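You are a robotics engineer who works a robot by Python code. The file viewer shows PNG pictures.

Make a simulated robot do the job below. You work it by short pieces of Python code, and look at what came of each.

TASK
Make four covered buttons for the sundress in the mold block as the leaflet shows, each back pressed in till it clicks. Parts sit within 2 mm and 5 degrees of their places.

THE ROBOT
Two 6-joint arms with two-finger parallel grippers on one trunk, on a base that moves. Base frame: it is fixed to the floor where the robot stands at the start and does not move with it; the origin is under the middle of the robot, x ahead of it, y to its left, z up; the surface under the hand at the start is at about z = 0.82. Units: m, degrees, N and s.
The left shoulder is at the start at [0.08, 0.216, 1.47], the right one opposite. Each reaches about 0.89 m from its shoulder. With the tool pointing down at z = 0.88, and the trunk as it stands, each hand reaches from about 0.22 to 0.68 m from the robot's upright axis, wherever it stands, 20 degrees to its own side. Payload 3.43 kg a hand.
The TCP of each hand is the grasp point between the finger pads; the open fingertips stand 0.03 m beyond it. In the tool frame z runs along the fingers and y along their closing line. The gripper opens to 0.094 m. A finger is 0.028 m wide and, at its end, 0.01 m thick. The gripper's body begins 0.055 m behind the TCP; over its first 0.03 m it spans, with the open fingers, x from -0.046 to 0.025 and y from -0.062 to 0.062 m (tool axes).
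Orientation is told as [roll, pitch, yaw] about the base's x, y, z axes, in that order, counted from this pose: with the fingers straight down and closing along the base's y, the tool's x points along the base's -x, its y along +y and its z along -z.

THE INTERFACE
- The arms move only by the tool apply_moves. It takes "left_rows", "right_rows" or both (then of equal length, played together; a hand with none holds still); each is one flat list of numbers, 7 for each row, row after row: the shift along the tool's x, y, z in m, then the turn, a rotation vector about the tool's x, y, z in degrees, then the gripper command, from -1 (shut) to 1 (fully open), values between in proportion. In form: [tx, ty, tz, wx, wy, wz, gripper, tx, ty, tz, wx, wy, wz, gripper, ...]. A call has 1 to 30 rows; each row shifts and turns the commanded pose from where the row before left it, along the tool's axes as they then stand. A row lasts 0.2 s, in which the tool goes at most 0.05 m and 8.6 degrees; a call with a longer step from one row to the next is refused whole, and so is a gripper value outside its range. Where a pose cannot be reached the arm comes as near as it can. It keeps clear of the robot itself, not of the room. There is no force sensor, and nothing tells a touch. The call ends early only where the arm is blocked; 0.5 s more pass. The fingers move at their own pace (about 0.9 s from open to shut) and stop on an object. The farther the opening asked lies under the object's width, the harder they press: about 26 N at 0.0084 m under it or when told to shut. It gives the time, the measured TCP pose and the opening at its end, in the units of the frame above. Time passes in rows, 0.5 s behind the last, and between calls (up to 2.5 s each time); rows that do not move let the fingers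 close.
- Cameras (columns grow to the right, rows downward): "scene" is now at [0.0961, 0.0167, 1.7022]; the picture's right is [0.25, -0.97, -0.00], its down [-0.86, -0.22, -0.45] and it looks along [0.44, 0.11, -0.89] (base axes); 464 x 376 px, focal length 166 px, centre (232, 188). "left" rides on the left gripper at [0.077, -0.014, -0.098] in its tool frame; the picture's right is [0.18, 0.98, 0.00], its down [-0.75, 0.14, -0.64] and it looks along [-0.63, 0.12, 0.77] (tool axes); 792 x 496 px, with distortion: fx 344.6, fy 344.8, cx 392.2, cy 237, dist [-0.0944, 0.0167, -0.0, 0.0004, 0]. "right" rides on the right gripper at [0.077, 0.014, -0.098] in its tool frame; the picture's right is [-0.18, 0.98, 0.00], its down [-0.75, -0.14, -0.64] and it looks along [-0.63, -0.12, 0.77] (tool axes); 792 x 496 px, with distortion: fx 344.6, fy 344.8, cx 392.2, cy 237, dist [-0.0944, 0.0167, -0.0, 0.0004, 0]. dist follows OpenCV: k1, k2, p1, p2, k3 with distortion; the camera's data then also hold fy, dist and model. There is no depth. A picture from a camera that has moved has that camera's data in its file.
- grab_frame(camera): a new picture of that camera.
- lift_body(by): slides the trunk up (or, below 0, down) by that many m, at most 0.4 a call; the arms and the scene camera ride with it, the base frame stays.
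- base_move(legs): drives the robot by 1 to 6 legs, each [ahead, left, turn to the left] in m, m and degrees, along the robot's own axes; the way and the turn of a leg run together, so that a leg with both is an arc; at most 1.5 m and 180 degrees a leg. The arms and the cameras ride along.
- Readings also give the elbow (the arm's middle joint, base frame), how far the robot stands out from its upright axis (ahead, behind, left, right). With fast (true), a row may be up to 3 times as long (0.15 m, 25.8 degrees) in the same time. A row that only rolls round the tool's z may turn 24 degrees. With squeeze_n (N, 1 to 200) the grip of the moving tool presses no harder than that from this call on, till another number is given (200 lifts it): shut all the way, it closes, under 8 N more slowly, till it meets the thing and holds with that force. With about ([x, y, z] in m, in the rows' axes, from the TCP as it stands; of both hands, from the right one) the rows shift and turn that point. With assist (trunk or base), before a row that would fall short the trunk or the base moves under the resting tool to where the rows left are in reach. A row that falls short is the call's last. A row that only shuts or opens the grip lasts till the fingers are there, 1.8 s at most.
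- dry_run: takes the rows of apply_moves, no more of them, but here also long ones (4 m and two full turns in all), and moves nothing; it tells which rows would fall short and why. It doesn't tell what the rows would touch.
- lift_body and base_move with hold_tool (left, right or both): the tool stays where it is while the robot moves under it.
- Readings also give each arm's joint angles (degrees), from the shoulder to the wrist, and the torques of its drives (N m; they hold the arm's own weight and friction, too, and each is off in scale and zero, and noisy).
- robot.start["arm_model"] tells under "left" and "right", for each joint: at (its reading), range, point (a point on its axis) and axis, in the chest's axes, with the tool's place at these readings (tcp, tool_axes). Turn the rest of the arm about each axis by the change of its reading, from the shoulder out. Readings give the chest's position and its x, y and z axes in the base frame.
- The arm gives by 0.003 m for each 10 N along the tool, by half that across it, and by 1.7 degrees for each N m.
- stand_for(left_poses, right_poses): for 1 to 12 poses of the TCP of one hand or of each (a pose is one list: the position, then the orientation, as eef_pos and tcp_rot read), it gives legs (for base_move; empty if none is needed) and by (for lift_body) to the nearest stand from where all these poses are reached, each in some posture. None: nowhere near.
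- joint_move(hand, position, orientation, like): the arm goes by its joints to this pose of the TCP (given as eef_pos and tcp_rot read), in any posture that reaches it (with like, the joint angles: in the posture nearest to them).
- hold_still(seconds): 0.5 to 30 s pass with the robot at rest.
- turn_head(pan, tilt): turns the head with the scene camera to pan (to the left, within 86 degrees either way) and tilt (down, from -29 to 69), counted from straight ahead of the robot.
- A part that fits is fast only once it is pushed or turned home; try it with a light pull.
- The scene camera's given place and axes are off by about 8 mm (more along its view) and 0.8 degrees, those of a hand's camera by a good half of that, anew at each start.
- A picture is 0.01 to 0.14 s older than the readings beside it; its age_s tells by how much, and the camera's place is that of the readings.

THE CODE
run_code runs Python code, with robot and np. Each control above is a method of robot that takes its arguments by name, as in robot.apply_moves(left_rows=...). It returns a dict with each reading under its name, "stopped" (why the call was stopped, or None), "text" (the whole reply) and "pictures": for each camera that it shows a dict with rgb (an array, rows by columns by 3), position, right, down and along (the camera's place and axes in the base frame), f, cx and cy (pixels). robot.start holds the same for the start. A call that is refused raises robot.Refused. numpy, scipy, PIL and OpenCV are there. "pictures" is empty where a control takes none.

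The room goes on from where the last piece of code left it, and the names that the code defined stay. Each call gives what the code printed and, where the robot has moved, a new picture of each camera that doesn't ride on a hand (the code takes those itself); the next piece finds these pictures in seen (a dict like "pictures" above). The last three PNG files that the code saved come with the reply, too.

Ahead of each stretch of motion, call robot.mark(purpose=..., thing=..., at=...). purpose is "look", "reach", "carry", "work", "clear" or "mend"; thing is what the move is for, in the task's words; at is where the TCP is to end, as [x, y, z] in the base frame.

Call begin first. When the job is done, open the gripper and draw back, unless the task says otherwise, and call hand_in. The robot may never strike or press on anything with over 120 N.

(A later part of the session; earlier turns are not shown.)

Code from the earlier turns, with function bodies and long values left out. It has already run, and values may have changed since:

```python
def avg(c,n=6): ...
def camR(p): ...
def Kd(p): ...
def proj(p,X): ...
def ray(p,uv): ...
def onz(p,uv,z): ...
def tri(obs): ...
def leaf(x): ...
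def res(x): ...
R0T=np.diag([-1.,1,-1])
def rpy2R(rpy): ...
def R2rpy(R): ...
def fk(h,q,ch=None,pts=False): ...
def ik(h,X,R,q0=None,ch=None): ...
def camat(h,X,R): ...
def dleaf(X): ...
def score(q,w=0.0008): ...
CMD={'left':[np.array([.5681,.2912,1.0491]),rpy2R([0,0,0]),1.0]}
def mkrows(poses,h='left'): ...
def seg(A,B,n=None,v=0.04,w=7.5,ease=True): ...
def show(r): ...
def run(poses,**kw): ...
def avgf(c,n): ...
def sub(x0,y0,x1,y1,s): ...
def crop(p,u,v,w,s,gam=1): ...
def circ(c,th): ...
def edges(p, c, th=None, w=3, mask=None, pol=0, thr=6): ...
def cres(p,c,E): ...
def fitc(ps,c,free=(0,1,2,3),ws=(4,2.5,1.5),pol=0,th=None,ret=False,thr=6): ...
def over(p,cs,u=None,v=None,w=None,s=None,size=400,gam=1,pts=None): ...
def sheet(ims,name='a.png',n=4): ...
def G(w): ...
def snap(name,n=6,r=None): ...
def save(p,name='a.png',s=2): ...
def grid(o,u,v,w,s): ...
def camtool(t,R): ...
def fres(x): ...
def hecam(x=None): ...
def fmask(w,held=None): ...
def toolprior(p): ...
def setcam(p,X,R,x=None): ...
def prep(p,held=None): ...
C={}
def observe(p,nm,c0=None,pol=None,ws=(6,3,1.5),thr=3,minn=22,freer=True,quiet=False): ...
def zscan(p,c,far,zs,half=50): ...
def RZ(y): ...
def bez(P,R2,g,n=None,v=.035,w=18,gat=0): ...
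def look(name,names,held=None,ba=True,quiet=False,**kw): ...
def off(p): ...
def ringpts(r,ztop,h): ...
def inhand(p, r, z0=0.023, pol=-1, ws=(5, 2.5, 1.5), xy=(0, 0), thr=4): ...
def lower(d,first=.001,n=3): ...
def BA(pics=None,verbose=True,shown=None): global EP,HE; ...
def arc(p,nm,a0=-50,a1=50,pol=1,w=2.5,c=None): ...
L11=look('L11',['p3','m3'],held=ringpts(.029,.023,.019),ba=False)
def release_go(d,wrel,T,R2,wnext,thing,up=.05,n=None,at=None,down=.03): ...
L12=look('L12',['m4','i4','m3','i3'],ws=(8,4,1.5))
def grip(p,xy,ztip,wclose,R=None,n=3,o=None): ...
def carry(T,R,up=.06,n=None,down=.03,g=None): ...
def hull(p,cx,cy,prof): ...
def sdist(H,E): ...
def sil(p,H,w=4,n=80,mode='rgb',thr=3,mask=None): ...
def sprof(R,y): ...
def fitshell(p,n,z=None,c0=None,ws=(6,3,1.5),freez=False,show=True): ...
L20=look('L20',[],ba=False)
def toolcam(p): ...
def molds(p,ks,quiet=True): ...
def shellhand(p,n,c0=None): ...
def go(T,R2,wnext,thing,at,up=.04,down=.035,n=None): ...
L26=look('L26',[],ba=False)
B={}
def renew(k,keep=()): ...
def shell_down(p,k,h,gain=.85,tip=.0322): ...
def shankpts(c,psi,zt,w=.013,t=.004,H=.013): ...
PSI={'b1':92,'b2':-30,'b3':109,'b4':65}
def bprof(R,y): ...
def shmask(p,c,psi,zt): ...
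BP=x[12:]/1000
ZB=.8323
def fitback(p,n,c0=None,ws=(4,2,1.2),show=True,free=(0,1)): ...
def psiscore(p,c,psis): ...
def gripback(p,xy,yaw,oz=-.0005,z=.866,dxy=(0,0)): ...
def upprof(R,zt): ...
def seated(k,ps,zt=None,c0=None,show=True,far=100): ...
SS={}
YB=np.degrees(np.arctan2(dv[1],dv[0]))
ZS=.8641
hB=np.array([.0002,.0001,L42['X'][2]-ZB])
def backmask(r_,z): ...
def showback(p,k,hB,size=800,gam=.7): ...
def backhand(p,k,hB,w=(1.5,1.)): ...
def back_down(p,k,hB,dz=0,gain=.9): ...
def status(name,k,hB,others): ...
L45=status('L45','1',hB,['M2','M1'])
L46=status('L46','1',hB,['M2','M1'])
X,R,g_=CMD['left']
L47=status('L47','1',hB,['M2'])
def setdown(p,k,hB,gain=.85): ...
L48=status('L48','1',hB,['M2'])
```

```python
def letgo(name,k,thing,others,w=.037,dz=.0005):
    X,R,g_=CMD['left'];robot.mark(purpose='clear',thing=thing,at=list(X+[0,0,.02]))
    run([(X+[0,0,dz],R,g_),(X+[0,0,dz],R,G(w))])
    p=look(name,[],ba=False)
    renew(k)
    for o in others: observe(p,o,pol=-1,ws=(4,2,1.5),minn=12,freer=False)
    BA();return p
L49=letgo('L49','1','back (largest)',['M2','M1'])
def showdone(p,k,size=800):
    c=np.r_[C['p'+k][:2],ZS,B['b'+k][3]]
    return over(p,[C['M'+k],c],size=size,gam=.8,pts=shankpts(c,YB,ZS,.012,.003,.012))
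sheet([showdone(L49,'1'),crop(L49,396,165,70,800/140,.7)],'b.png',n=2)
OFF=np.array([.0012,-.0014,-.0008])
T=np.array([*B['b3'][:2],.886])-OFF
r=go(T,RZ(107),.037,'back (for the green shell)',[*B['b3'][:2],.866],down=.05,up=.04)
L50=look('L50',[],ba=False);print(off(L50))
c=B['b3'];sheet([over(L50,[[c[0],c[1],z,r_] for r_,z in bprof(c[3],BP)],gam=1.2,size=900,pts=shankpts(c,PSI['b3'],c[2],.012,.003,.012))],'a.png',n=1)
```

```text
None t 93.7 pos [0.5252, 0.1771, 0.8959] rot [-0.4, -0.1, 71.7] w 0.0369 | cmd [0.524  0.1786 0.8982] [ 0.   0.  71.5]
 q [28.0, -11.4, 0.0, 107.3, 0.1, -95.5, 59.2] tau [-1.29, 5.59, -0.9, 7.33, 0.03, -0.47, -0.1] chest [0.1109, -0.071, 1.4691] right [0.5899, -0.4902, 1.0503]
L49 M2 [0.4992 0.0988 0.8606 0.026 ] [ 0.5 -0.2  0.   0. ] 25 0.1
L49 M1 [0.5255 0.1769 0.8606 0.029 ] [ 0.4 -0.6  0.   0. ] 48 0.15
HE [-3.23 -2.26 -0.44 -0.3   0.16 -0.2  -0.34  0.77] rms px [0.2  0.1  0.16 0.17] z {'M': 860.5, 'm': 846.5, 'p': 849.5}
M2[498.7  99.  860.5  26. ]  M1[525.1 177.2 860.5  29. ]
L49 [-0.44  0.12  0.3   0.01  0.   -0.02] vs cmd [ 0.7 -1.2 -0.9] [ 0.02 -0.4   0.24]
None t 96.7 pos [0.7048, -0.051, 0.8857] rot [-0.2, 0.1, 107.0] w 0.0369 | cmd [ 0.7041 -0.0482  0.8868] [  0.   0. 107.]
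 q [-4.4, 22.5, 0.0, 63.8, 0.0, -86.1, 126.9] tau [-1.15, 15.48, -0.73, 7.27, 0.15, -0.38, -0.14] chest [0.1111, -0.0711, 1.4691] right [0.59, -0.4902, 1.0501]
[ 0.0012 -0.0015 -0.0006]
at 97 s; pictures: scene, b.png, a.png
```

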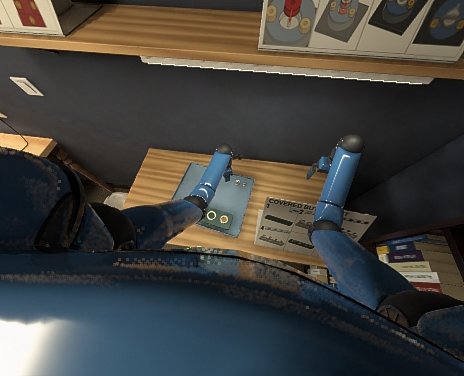

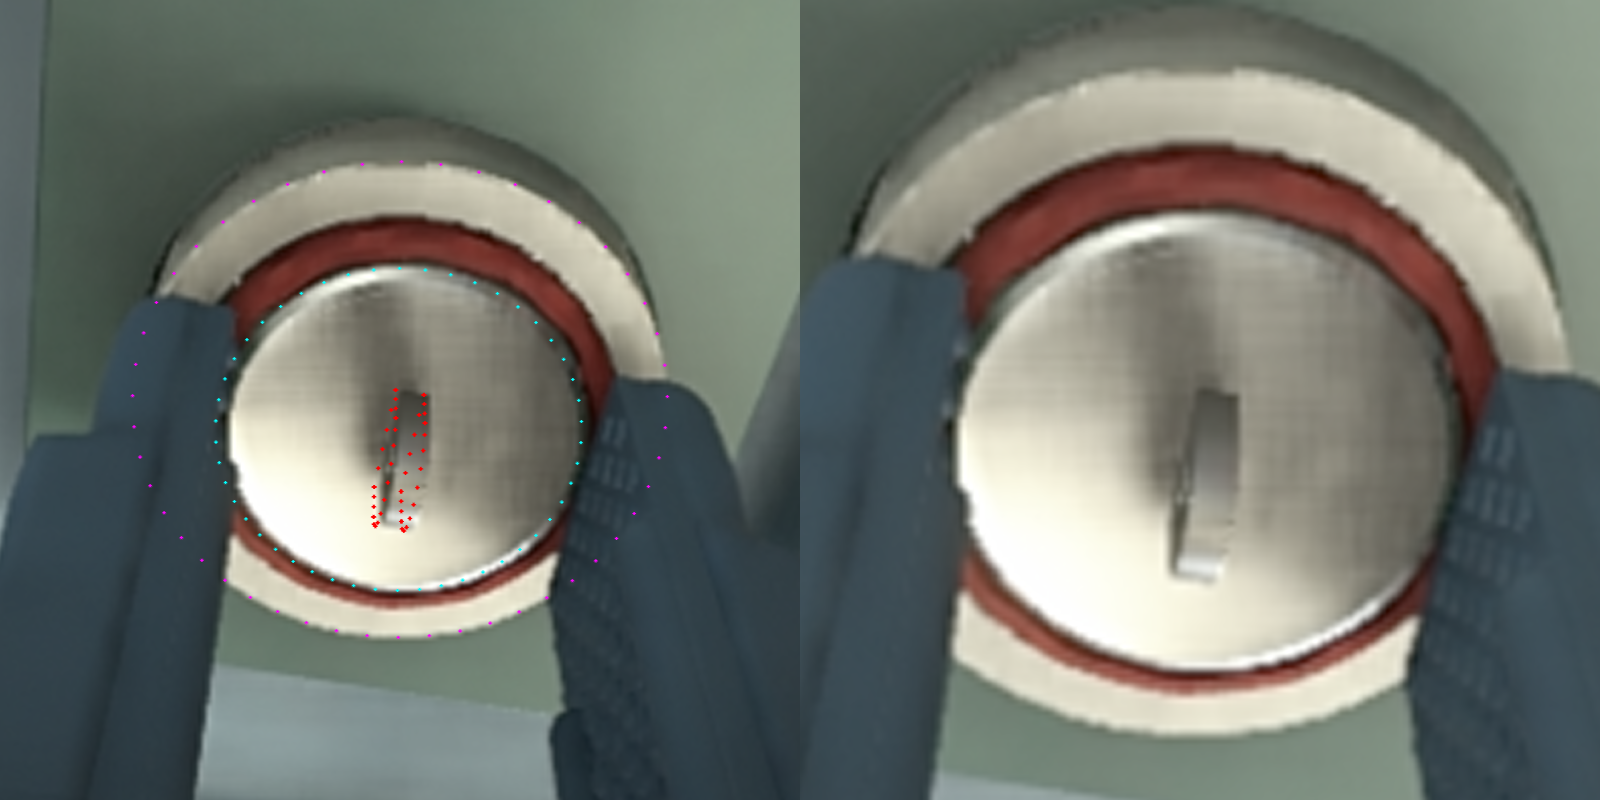

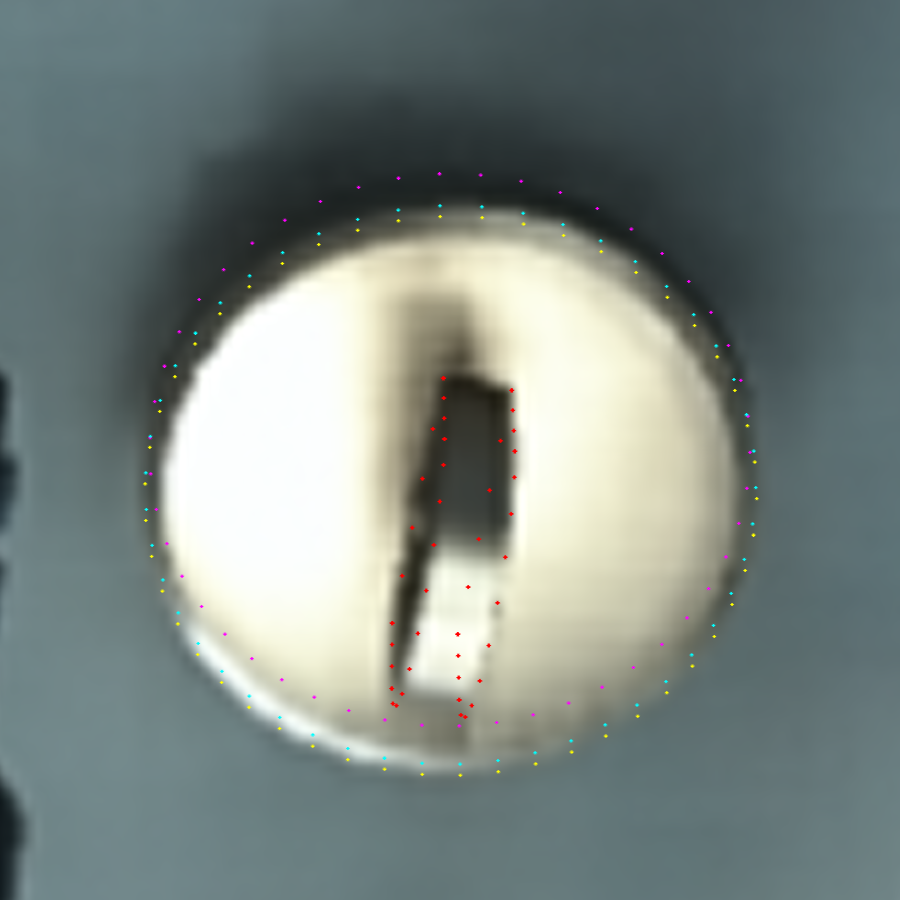

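```python
r=gripback(L50,B['b3'][:2],107,oz=-.0007)
assert .001<r['left_gripper_width']<.004
L51=look('L51',[],ba=False)
hB=np.array([0,.0001,L51['X'][2]-ZB]);print(hB,off(L51),(L51['R'].T@(B['b3'][:3]-L51['X'])*1000).round(2))
q=toolcam(L51);cB=np.r_[R0T@hB,.0135]
im1=over(q,[cB],gam=.6,size=800,pts=shankpts(cB,0,cB[2],.012,.003,.012))
robot.mark(purpose='carry',thing='back (for the green shell)',at=[*SS['3'][:2],.898])
OFFP=np.array([.0006,-.0015,-.0006])
tgt=(SS['3'][:2]+C['M3'][:2])/2
T=np.array([*tgt,ZS+.008])-RZ(YB)@hB-OFFP
r=carry(T,RZ(YB),up=.075)
L52=look('L52',[],held=backmask(.0135,hB[2]),ba=False)
observe(L52,'M4',pol=-1,ws=(5,3,1.5),minn=12,freer=False);observe(L52,'M3',pol=-1,ws=(4,2,1.5),minn=12,freer=False);BA()
q2=toolcam(L52)
sheet([im1,over(q2,[cB],gam=.6,size=800,pts=shankpts(cB,0,cB[2],.012,.003,.012)),showback(L52,'3',hB),crop(L52,396,165,160,2.5,.7)],'b.png',n=2)
```

```text
None t 98.4 pos [0.7053, -0.0488, 0.8672] rot [-0.2, 0.1, 107.0] w 0.0021 | cmd [ 0.7041 -0.0481  0.8667] [  0.   0. 107.]
 q [-4.3, 23.5, 0.0, 58.7, 0.0, -82.0, 126.8] tau [-1.22, 14.81, -0.86, 7.13, 0.02, -0.47, -0.08] chest [0.111, -0.0711, 1.4691] right [0.5899, -0.4903, 1.0502]
[0.     0.0001 0.0347] [ 0.0009 -0.001   0.0003] [ 0.46  0.01 34.7 ]
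None t 101.4 pos [0.4753, 0.0265, 0.9057] rot [-0.1, -0.2, 71.5] w 0.0021 | cmd [0.4744 0.0282 0.9074] [ 0.   0.  71.5]
 q [-5.9, -17.6, 0.0, 114.0, -0.2, -96.3, 92.8] tau [-0.86, 3.84, -0.65, 7.57, 0.17, -0.44, -0.17] chest [0.1109, -0.0711, 1.4691] right [0.5899, -0.4903, 1.0502]
L52 M4 [ 0.4531 -0.0385  0.8605  0.02  ] [0.1 0.  0.  0. ] 40 0.14
L52 M3 [0.4752 0.0267 0.8605 0.0229] [0.2 0.  0.  0. ] 43 0.1
HE [-3.23 -2.27 -0.43 -0.3   0.16 -0.2  -0.34  0.76] rms px [0.1  0.16 0.17 0.15] z {'M': 860.5, 'm': 846.5, 'p': 849.5}
M4[453.  -38.5 860.5  20. ]  M3[475.   26.7 860.5  22.9]
L52 [-0.17 -0.04  0.15 -0.    0.    0.04] vs cmd [ 0.3 -1.3 -1.6] [ 0.14 -0.14  0.03]
back [474.66  26.98 871.06] shell [474.76  26.81 863.93  17.  ] mold [474.97  26.68 860.52  22.93]
at 101 s; pictures: scene, b.png
```

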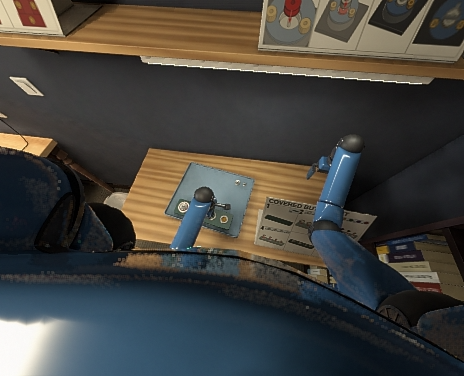

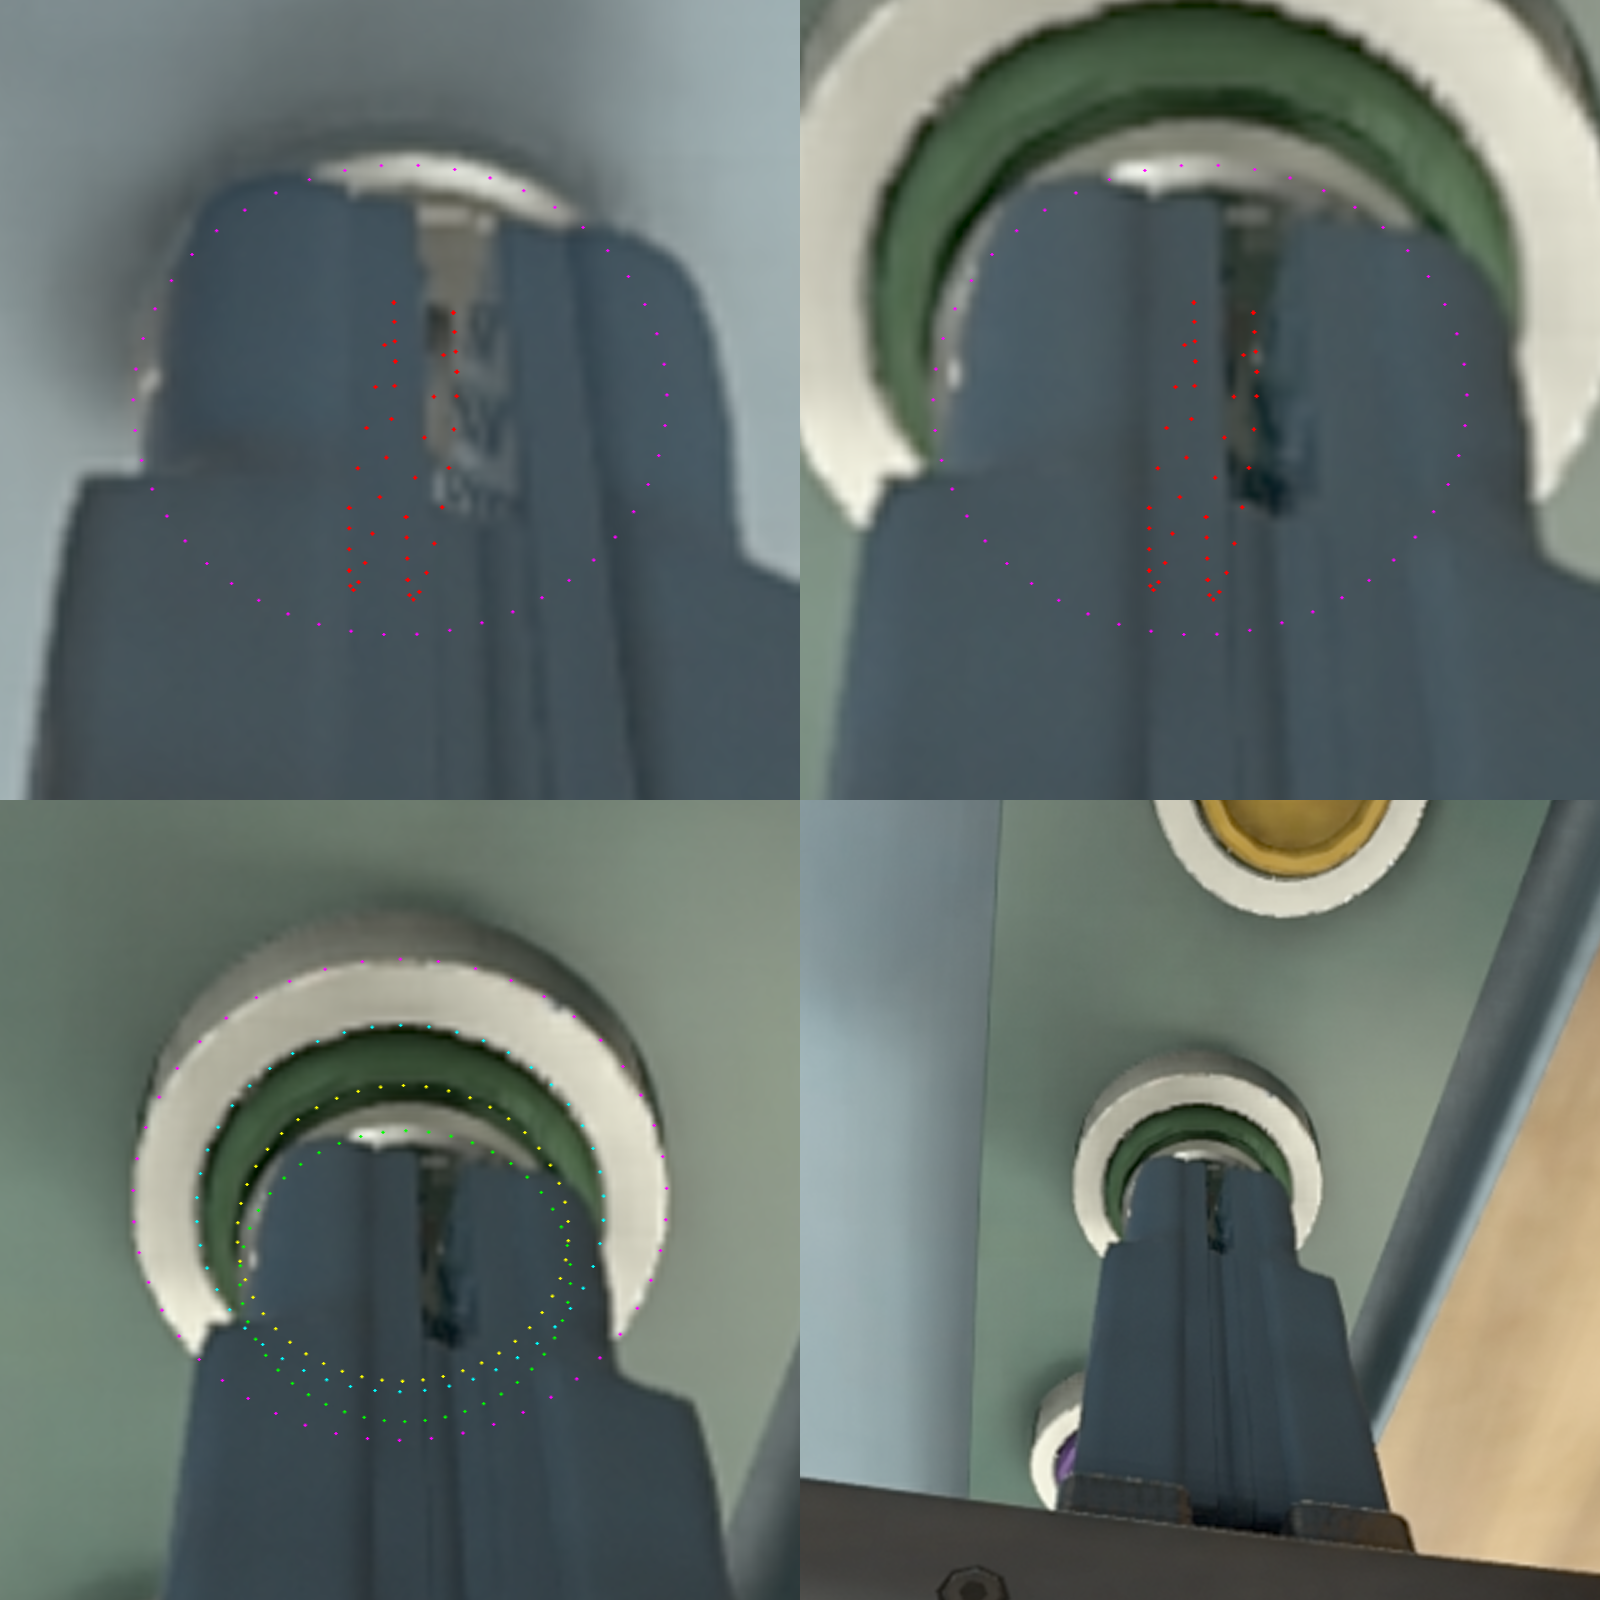

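```python
hB[0]=.00025
r=back_down(L52,'3',hB,gain=.7)
L53=status('L53','3',hB,['M4','M3'])
sheet([showback(L53,'3',hB),crop(L53,396,165,60,800/120,.7)],'b.png',n=2)
```

```text
d [ 0.201   0.0032 -6.9596]
None t 102.7 pos [0.4741, 0.0271, 0.8994] rot [-0.1, -0.2, 71.5] w 0.0021 | cmd [0.4746 0.0282 0.9004] [ 0.   0.  71.5]
 q [-5.8, -17.5, 0.0, 112.7, -0.2, -95.1, 92.8] tau [-0.85, 3.32, -0.83, 6.76, 0.04, -0.31, -0.14] chest [0.1108, -0.071, 1.4692] right [0.5898, -0.4902, 1.0503]
L53 TCP [475.24  26.9  899.4 ] vs cmd [ 0.68 -1.31 -1.01] rot [ 0.16 -0.14  0.08] back [475.15  26.79 864.73]
back [475.15  26.79 864.73] shell [474.76  26.81 863.93  17.  ] mold [474.95  26.67 860.54  22.93]
at 103 s; pictures: scene, b.png
```

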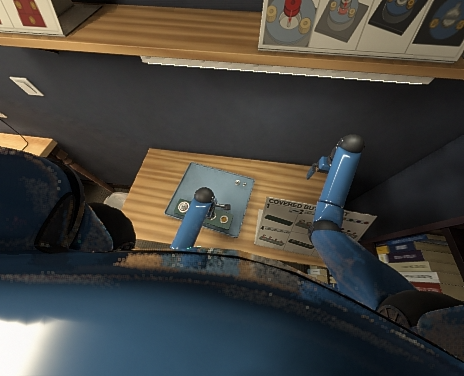

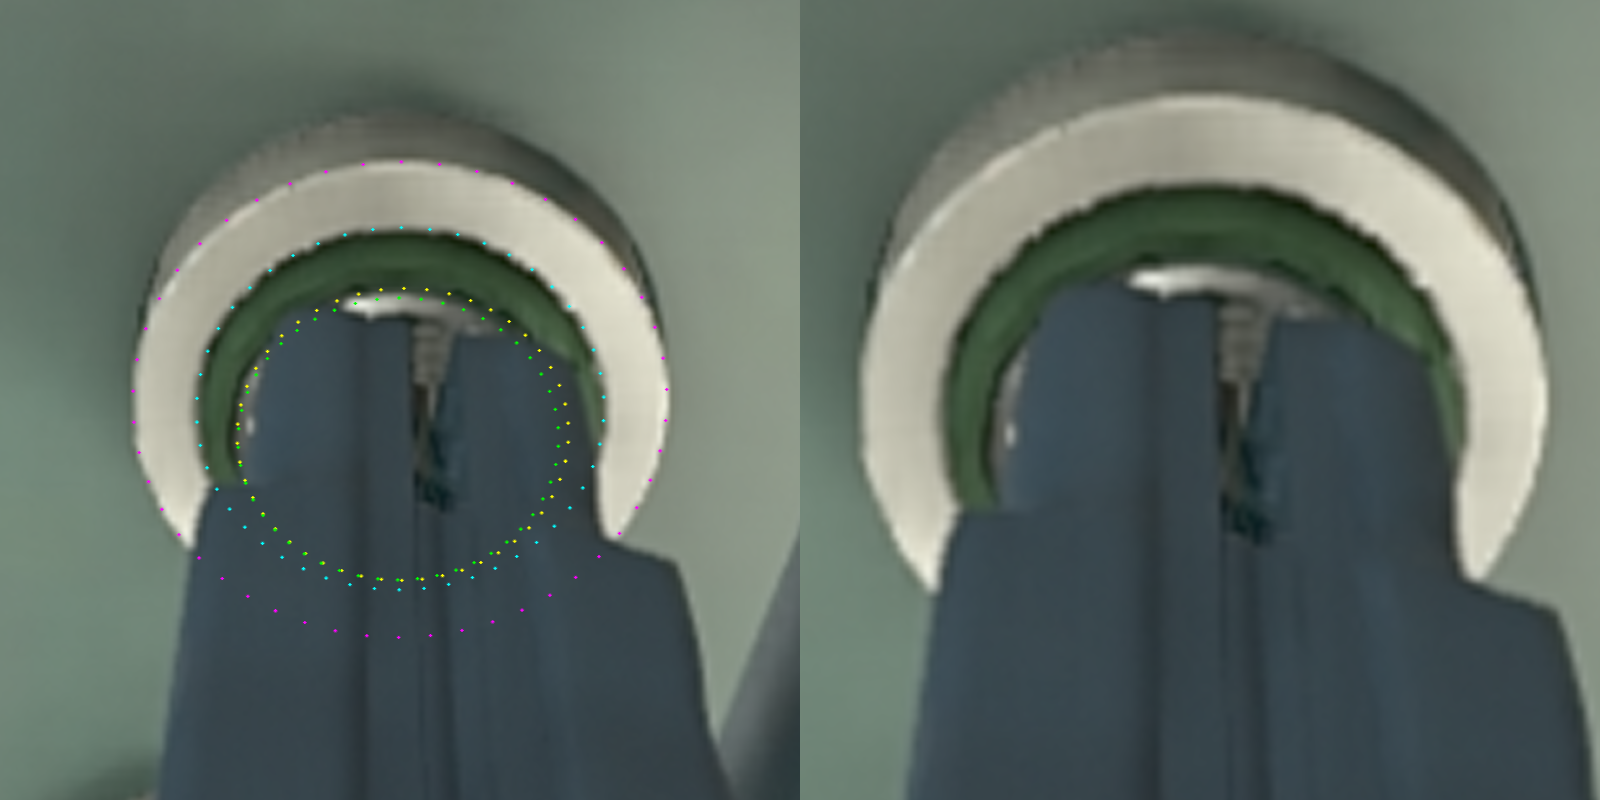

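```python
def press_pull(k,hB,p,others,thing,tag):
    robot.mark(purpose='work',thing=thing,at=list(p['X']-[0,0,.001]))
    X,R,g_=CMD['left']
    run([(X+[0,0,-z],R,g_) for z in (.002,.0045,.007,.0085)])
    a=status(tag+'a',k,hB,others)
    assert a['X'][2]>p['X'][2]-.003
    run([(X+[0,0,z],R,g_) for z in (-.004,0,.0022)])
    b=status(tag+'b',k,hB,others[:1])
    return a,b
L54,L55=press_pull('3',hB,L53,['M4','M3'],'back (for the green shell)','L54')
sheet([crop(p,396,165,60,5,.6) for p in (L53,L54,L55)],'b.png',n=3)
```

```text
None t 103.7 pos [0.4746, 0.0266, 0.8985] rot [-0.4, -0.2, 71.5] w 0.0021 | cmd [0.4746 0.0282 0.8919] [ 0.   0.  71.5]
 q [-5.7, -17.4, 0.0, 112.2, -0.1, -94.6, 92.6] tau [-0.52, -0.39, -0.79, 1.34, -0.24, 0.12, -0.09] chest [0.1088, -0.0721, 1.4703] right [0.5891, -0.4917, 1.0497]
L54a TCP [475.18  26.64 898.31] vs cmd [ 0.62 -1.57  6.39] rot [ 0.06 -0.39  0.12] back [475.24  26.47 863.63]
None t 104.7 pos [0.4735, 0.0263, 0.9008] rot [-0.1, -0.2, 71.5] w 0.0021 | cmd [0.4746 0.0282 0.9026] [ 0.   0.  71.5]
 q [-5.8, -17.7, 0.0, 113.2, -0.2, -95.5, 92.8] tau [-1.27, 2.68, -1.47, 7.05, 0.11, -0.44, -0.04] chest [0.1103, -0.0704, 1.4682] right [0.5905, -0.4909, 1.0487]
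L54b TCP [474.2   27.13 901.3 ] vs cmd [-0.36 -1.08 -1.31] rot [ 0.19 -0.14  0.03] back [474.11  27.04 866.63]
at 105 s; pictures: scene, b.png
```

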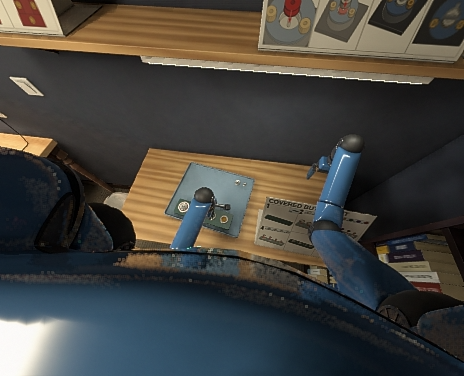

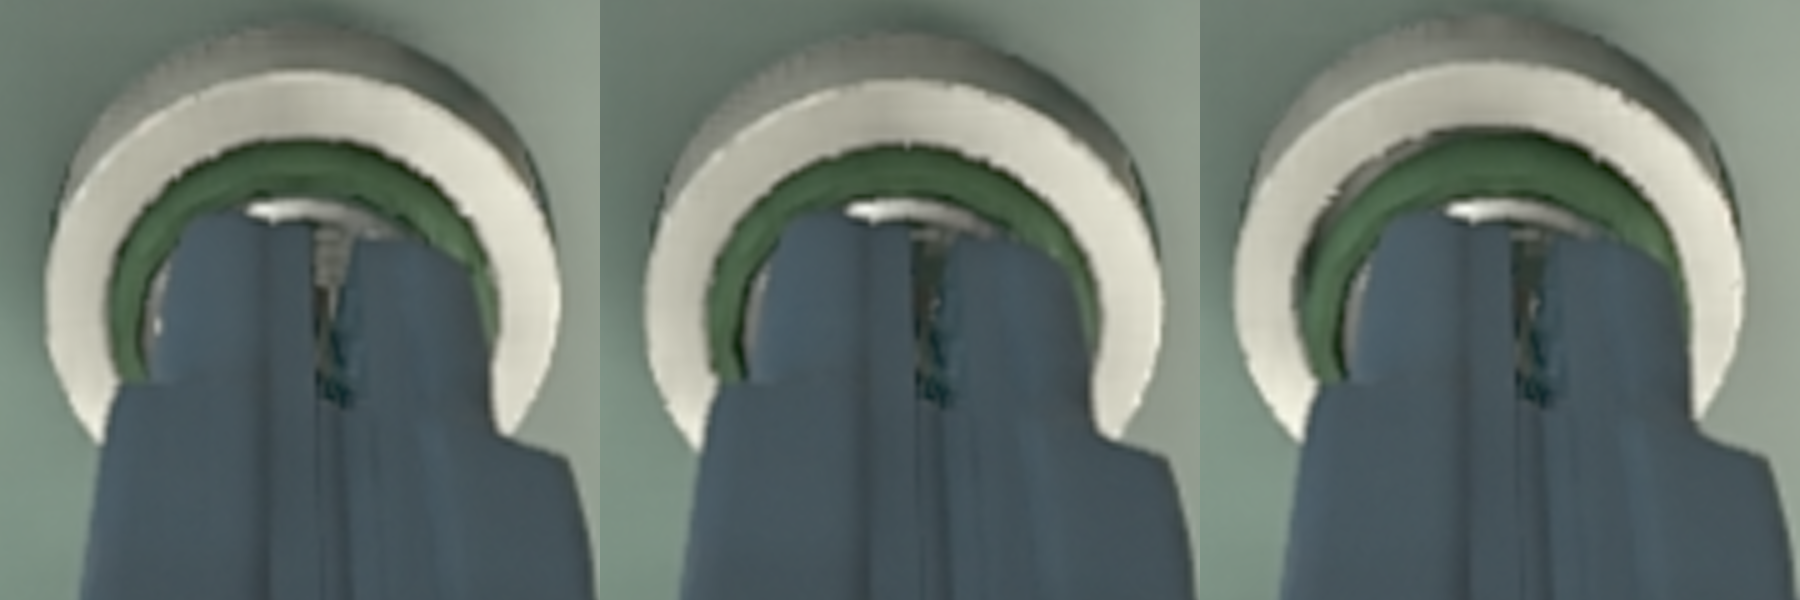

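```python
r=setdown(L55,'3',hB,gain=.6)
L56=status('L56','3',hB,['M4'])
print(C['p3'],fitc([L56],C['M3'],free=(0,1),pol=-1,ws=(3,1.5)))
sheet([crop(p,396,165,60,5,.6) for p in (L54,L55,L56)],'b.png',n=3)
```

```text
d [ 0.5472  0.0896 -3.6311]
None t 105.5 pos [0.4742, 0.0281, 0.8989] rot [-0.1, -0.2, 71.5] w 0.0021 | cmd [0.4751 0.0283 0.899 ] [ 0.   0.  71.5]
 q [-5.7, -17.6, 0.0, 112.6, -0.2, -94.9, 92.6] tau [-2.04, 3.55, -0.94, 6.77, -0.06, -0.53, -0.08] chest [0.1106, -0.0702, 1.4683] right [0.5907, -0.4907, 1.0484]
L56 TCP [474.9   27.84 898.51] vs cmd [-0.2  -0.47 -0.47] rot [ 0.13 -0.17  0.02] back [474.83  27.71 863.84]
[0.475  0.0272 0.8496 0.0239] (array([0.475 , 0.0269, 0.8605, 0.0229]), ([47], 0.07))
at 105 s; pictures: scene, b.png
```

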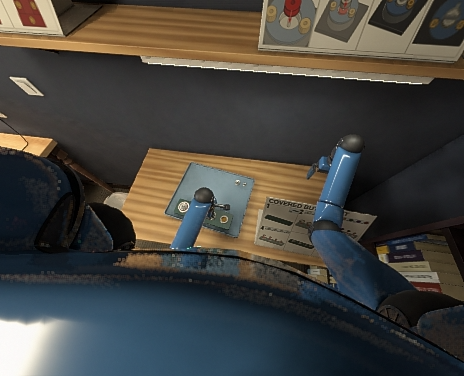

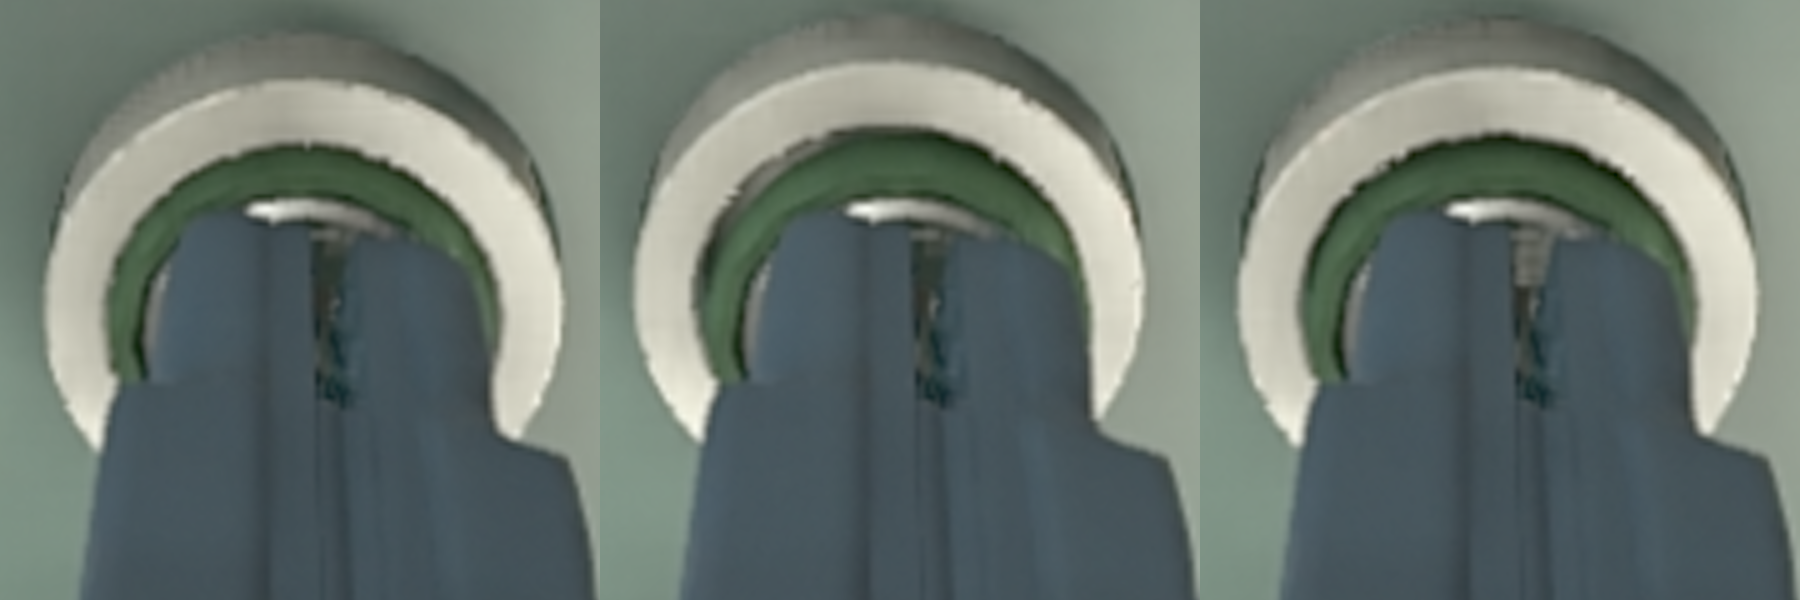

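```python
n='b4';psis=np.arange(55,95.,1);tot=0
for p in [L26,L20,L12,L11]:
    s_=psiscore(p,B[n],psis);tot=tot+s_;print(p['name'],psis[s_.argmax()])
PSI[n]=float(np.clip(psis[tot.argmax()],68,80));print(PSI[n])
L57=letgo('L57','3','back (for the green shell)',['M4','M3'],dz=.0002)
sheet([showdone(L57,'3'),crop(L57,396,165,70,800/140,.7)],'b.png',n=2)
OFF=np.array([.001,-.0012,-.0008])
T=np.array([*B['b4'][:2],.886])-OFF
r=go(T,RZ(PSI[n]),.037,'back (smallest)',[*B['b4'][:2],.866],down=.05,up=.045)
L58=look('L58',[],ba=False);print(off(L58));save(L58,'c.png')
c=B['b4'];sheet([over(L58,[[c[0],c[1],z,r_] for r_,z in bprof(c[3],BP)],gam=1.,size=900,pts=shankpts(c,PSI['b4'],c[2],.012,.003,.012))],'a.png',n=1)
```

```text
L26 63.0
L20 79.0
L12 80.0
L11 81.0
80.0
None t 106.5 pos [0.4745, 0.028, 0.8986] rot [-0.1, -0.2, 71.5] w 0.0371 | cmd [0.4751 0.0283 0.8992] [ 0.   0.  71.5]
 q [-5.7, -17.5, 0.0, 112.5, -0.2, -94.9, 92.6] tau [-1.43, 2.94, -0.62, 7.43, 0.02, -0.43, -0.1] chest [0.1107, -0.0702, 1.4683] right [0.5908, -0.4907, 1.0484]
L57 M4 [ 0.4527 -0.0382  0.8605  0.02  ] [-0.2  0.3  0.   0. ] 35 0.11
L57 M3 [0.4747 0.0273 0.8605 0.0229] [-0.3  0.6  0.   0. ] 54 0.09
HE [-3.2  -2.28 -0.49 -0.31  0.16 -0.2  -0.34  0.78] rms px [0.19 0.13 0.17 0.15] z {'M': 860.6, 'm': 846.5, 'p': 849.6}
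M4[452.9 -38.5 860.6  20. ]  M3[474.8  27.  860.6  22.9]
L57 [ 0.21 -0.28 -0.11 -0.02 -0.    0.01] vs cmd [ 0.  -0.6 -1.1] [ 0.13 -0.15  0.01]
None t 109.4 pos [0.6698, -0.1592, 0.8869] rot [-0.1, -0.2, 80.0] w 0.0371 | cmd [ 0.6687 -0.157   0.8868] [ 0.  0. 80.]
 q [-17.6, 26.1, 0.0, 58.2, -0.3, -84.2, 113.0] tau [-1.08, 15.69, -0.57, 7.61, -0.06, -0.37, -0.05] chest [0.1105, -0.071, 1.4691] right [0.5914, -0.4915, 1.0489]
[ 0.0011 -0.0019 -0.0002]
at 109 s; pictures: scene, b.png, c.png, a.png
```

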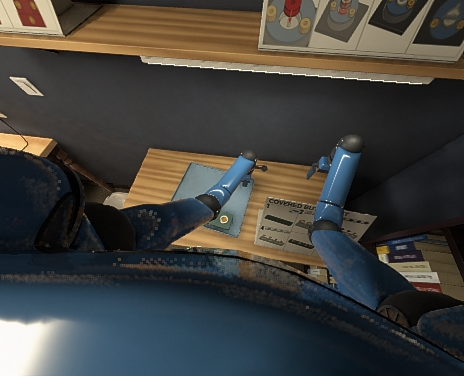

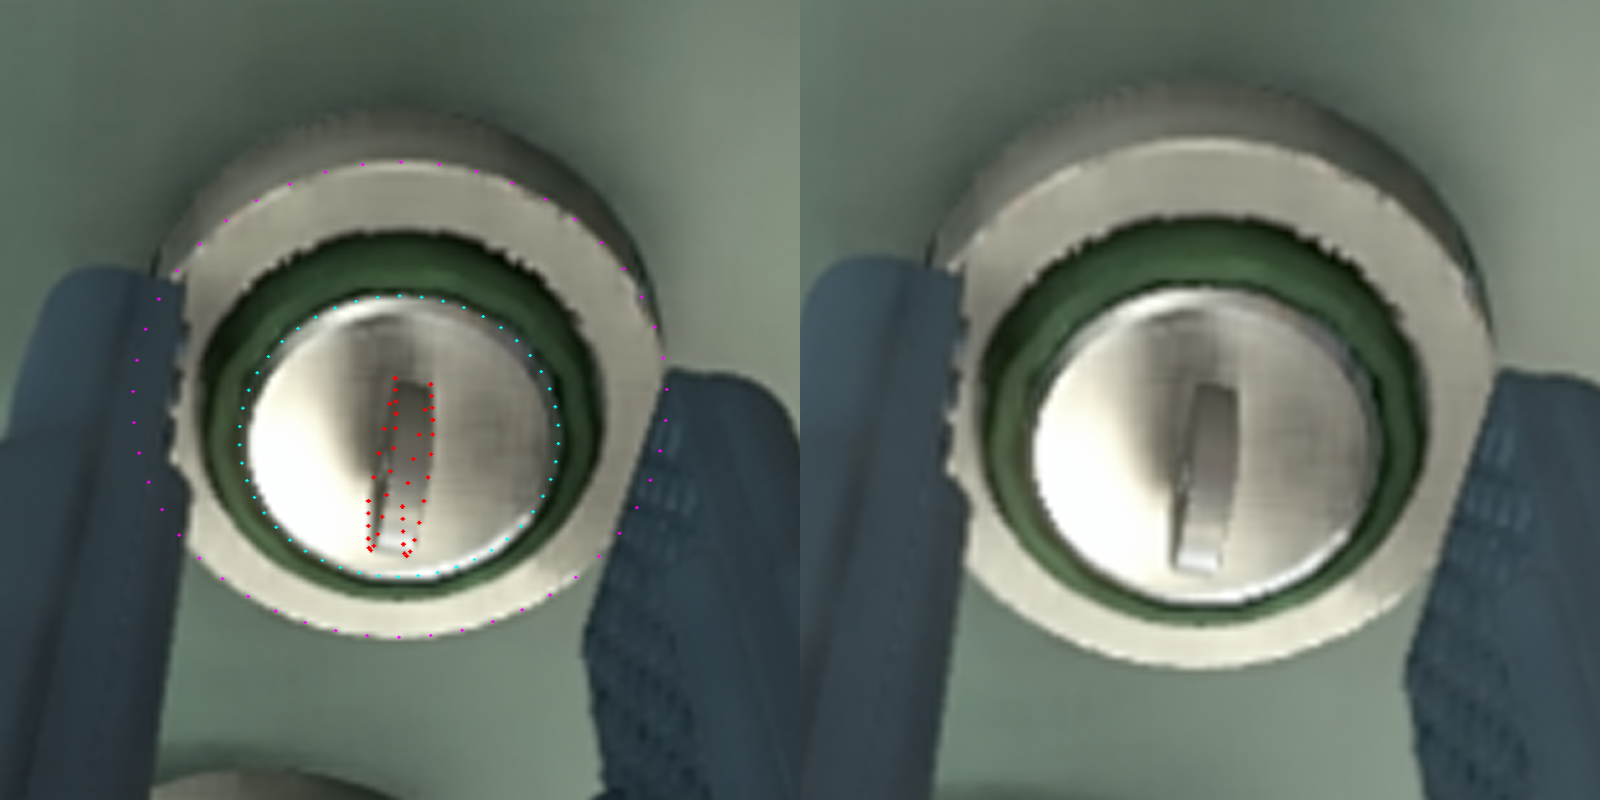

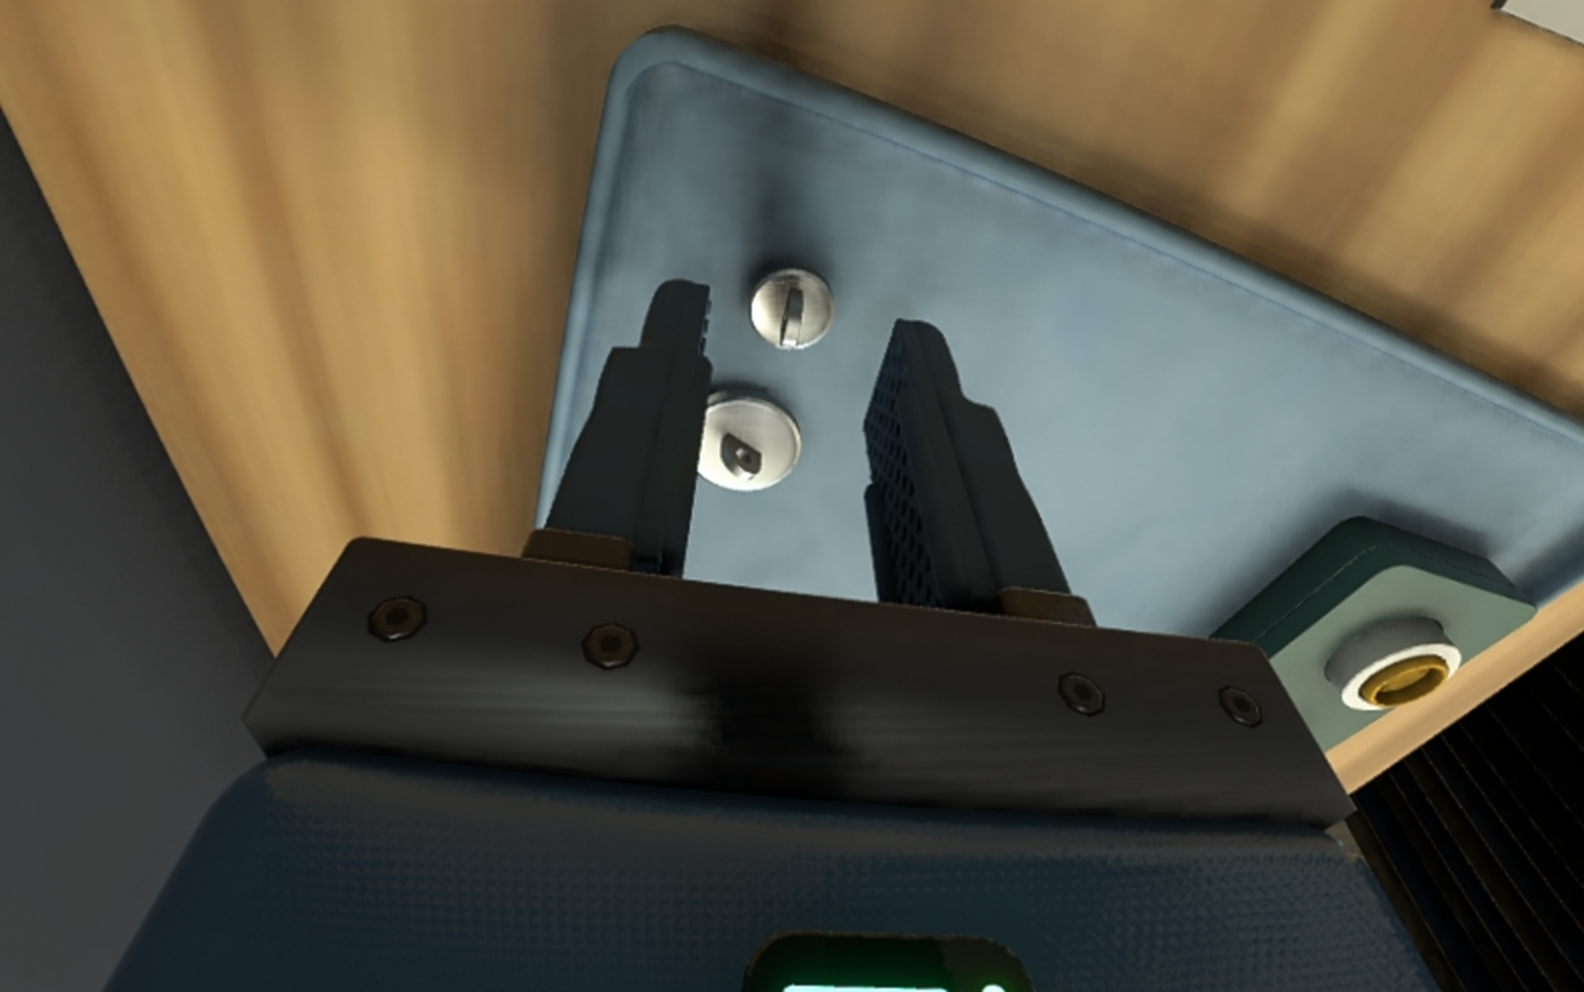

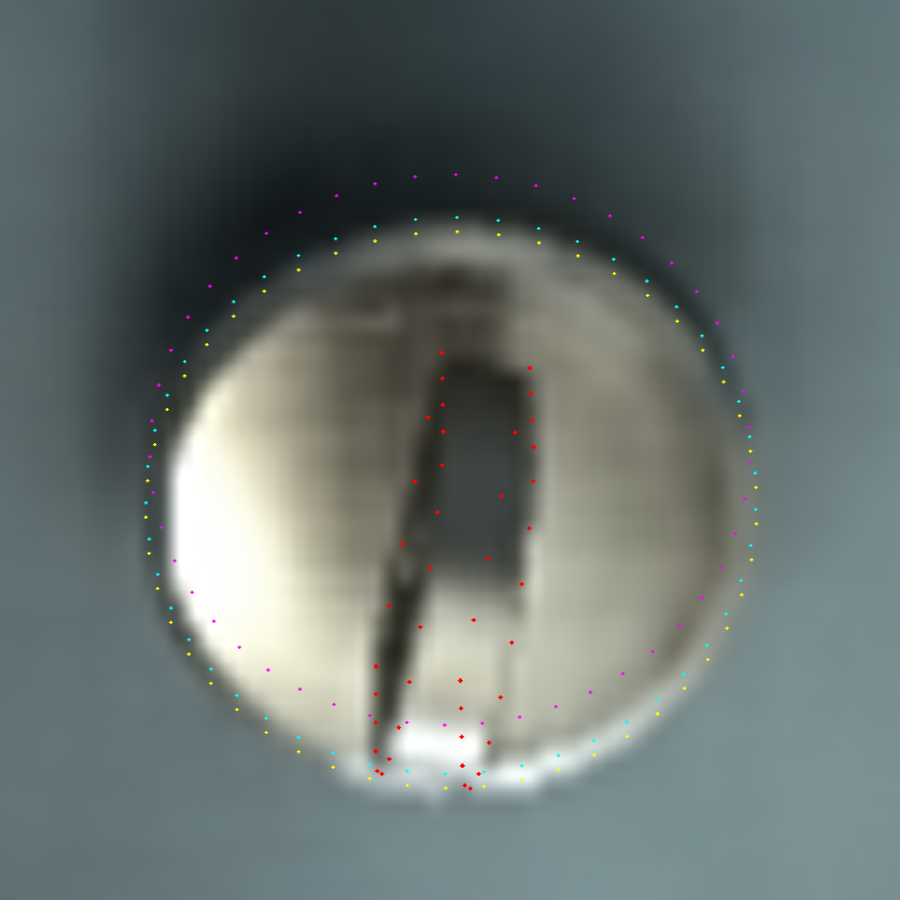

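```python
fw=np.array([np.cos(np.radians(80)),np.sin(np.radians(80))])
r=gripback(L58,B['b4'][:2]+fw*.003,80,oz=-.0002)
assert .001<r['left_gripper_width']<.004
L59=look('L59',[],ba=False)
hB=L59['R'].T@(B['b4'][:3]-L59['X']);print(hB,off(L59));hB[1]=.0001
q=toolcam(L59);cB=np.r_[R0T@hB,.0105]
im1=over(q,[cB],gam=.6,size=800,pts=shankpts(cB,0,cB[2],.012,.003,.012))
robot.mark(purpose='carry',thing='back (smallest)',at=[*SS['4'][:2],.898])
OFFP=np.array([.0005,-.0015,-.001])
tgt=(SS['4'][:2]+C['M4'][:2])/2
T=np.array([*tgt,ZS+.0085])-RZ(YB)@hB-OFFP
r=carry(T,RZ(YB),up=.075)
L60=look('L60',[],held=backmask(.0105,hB[2]),ba=False)
observe(L60,'M4',pol=-1,ws=(5,3,1.5),minn=12,freer=False);BA()
q2=toolcam(L60)
sheet([im1,over(q2,[cB],gam=.6,size=800,pts=shankpts(cB,0,cB[2],.012,.003,.012)),showback(L60,'4',hB),crop(L60,396,165,160,2.5,.7)],'b.png',n=2)
```

```text
None t 110.9 pos [0.6709, -0.1544, 0.8656] rot [-0.1, -0.2, 80.0] w 0.002 | cmd [ 0.6691 -0.1534  0.8662] [ 0.  0. 80.]
 q [-17.1, 27.0, 0.0, 52.8, -0.3, -79.8, 112.5] tau [-1.81, 14.93, -1.12, 6.99, 0.09, -0.52, -0.11] chest [0.1101, -0.071, 1.4691] right [0.5911, -0.4914, 1.0491]
[0.0038 0.0003 0.0335] [ 0.0015 -0.0013 -0.0004]
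None t 113.9 pos [0.4555, -0.0341, 0.9051] rot [-0.3, 0.1, 71.3] w 0.002 | cmd [ 0.4536 -0.0335  0.9071] [ 0.   0.  71.5]
 q [-20.3, -15.7, 0.0, 112.4, 0.0, -96.4, 107.1] tau [-1.46, 4.6, -0.95, 7.12, 0.03, -0.47, -0.17] chest [0.1102, -0.0711, 1.4691] right [0.5912, -0.4915, 1.0491]
L60 M4 [ 0.4533 -0.0382  0.8606  0.02  ] [0.3 0.4 0.  0. ] 50 0.11
HE [-3.21 -2.28 -0.48 -0.31  0.16 -0.2  -0.34  0.78] rms px [0.13 0.17 0.15 0.16] z {'M': 860.6, 'm': 846.5, 'p': 849.6}
M4[452.9 -38.5 860.6  20. ]
L60 [-0.27 -0.37  0.   -0.01  0.   -0.  ] vs cmd [ 1.4 -1.6 -1.7] [-0.19 -0.23 -0.16]
back [453.87 -38.71 871.92] shell [452.78 -38.52 863.93  13.92] mold [452.94 -38.52 860.58  19.95]
at 114 s; pictures: scene, b.png
```

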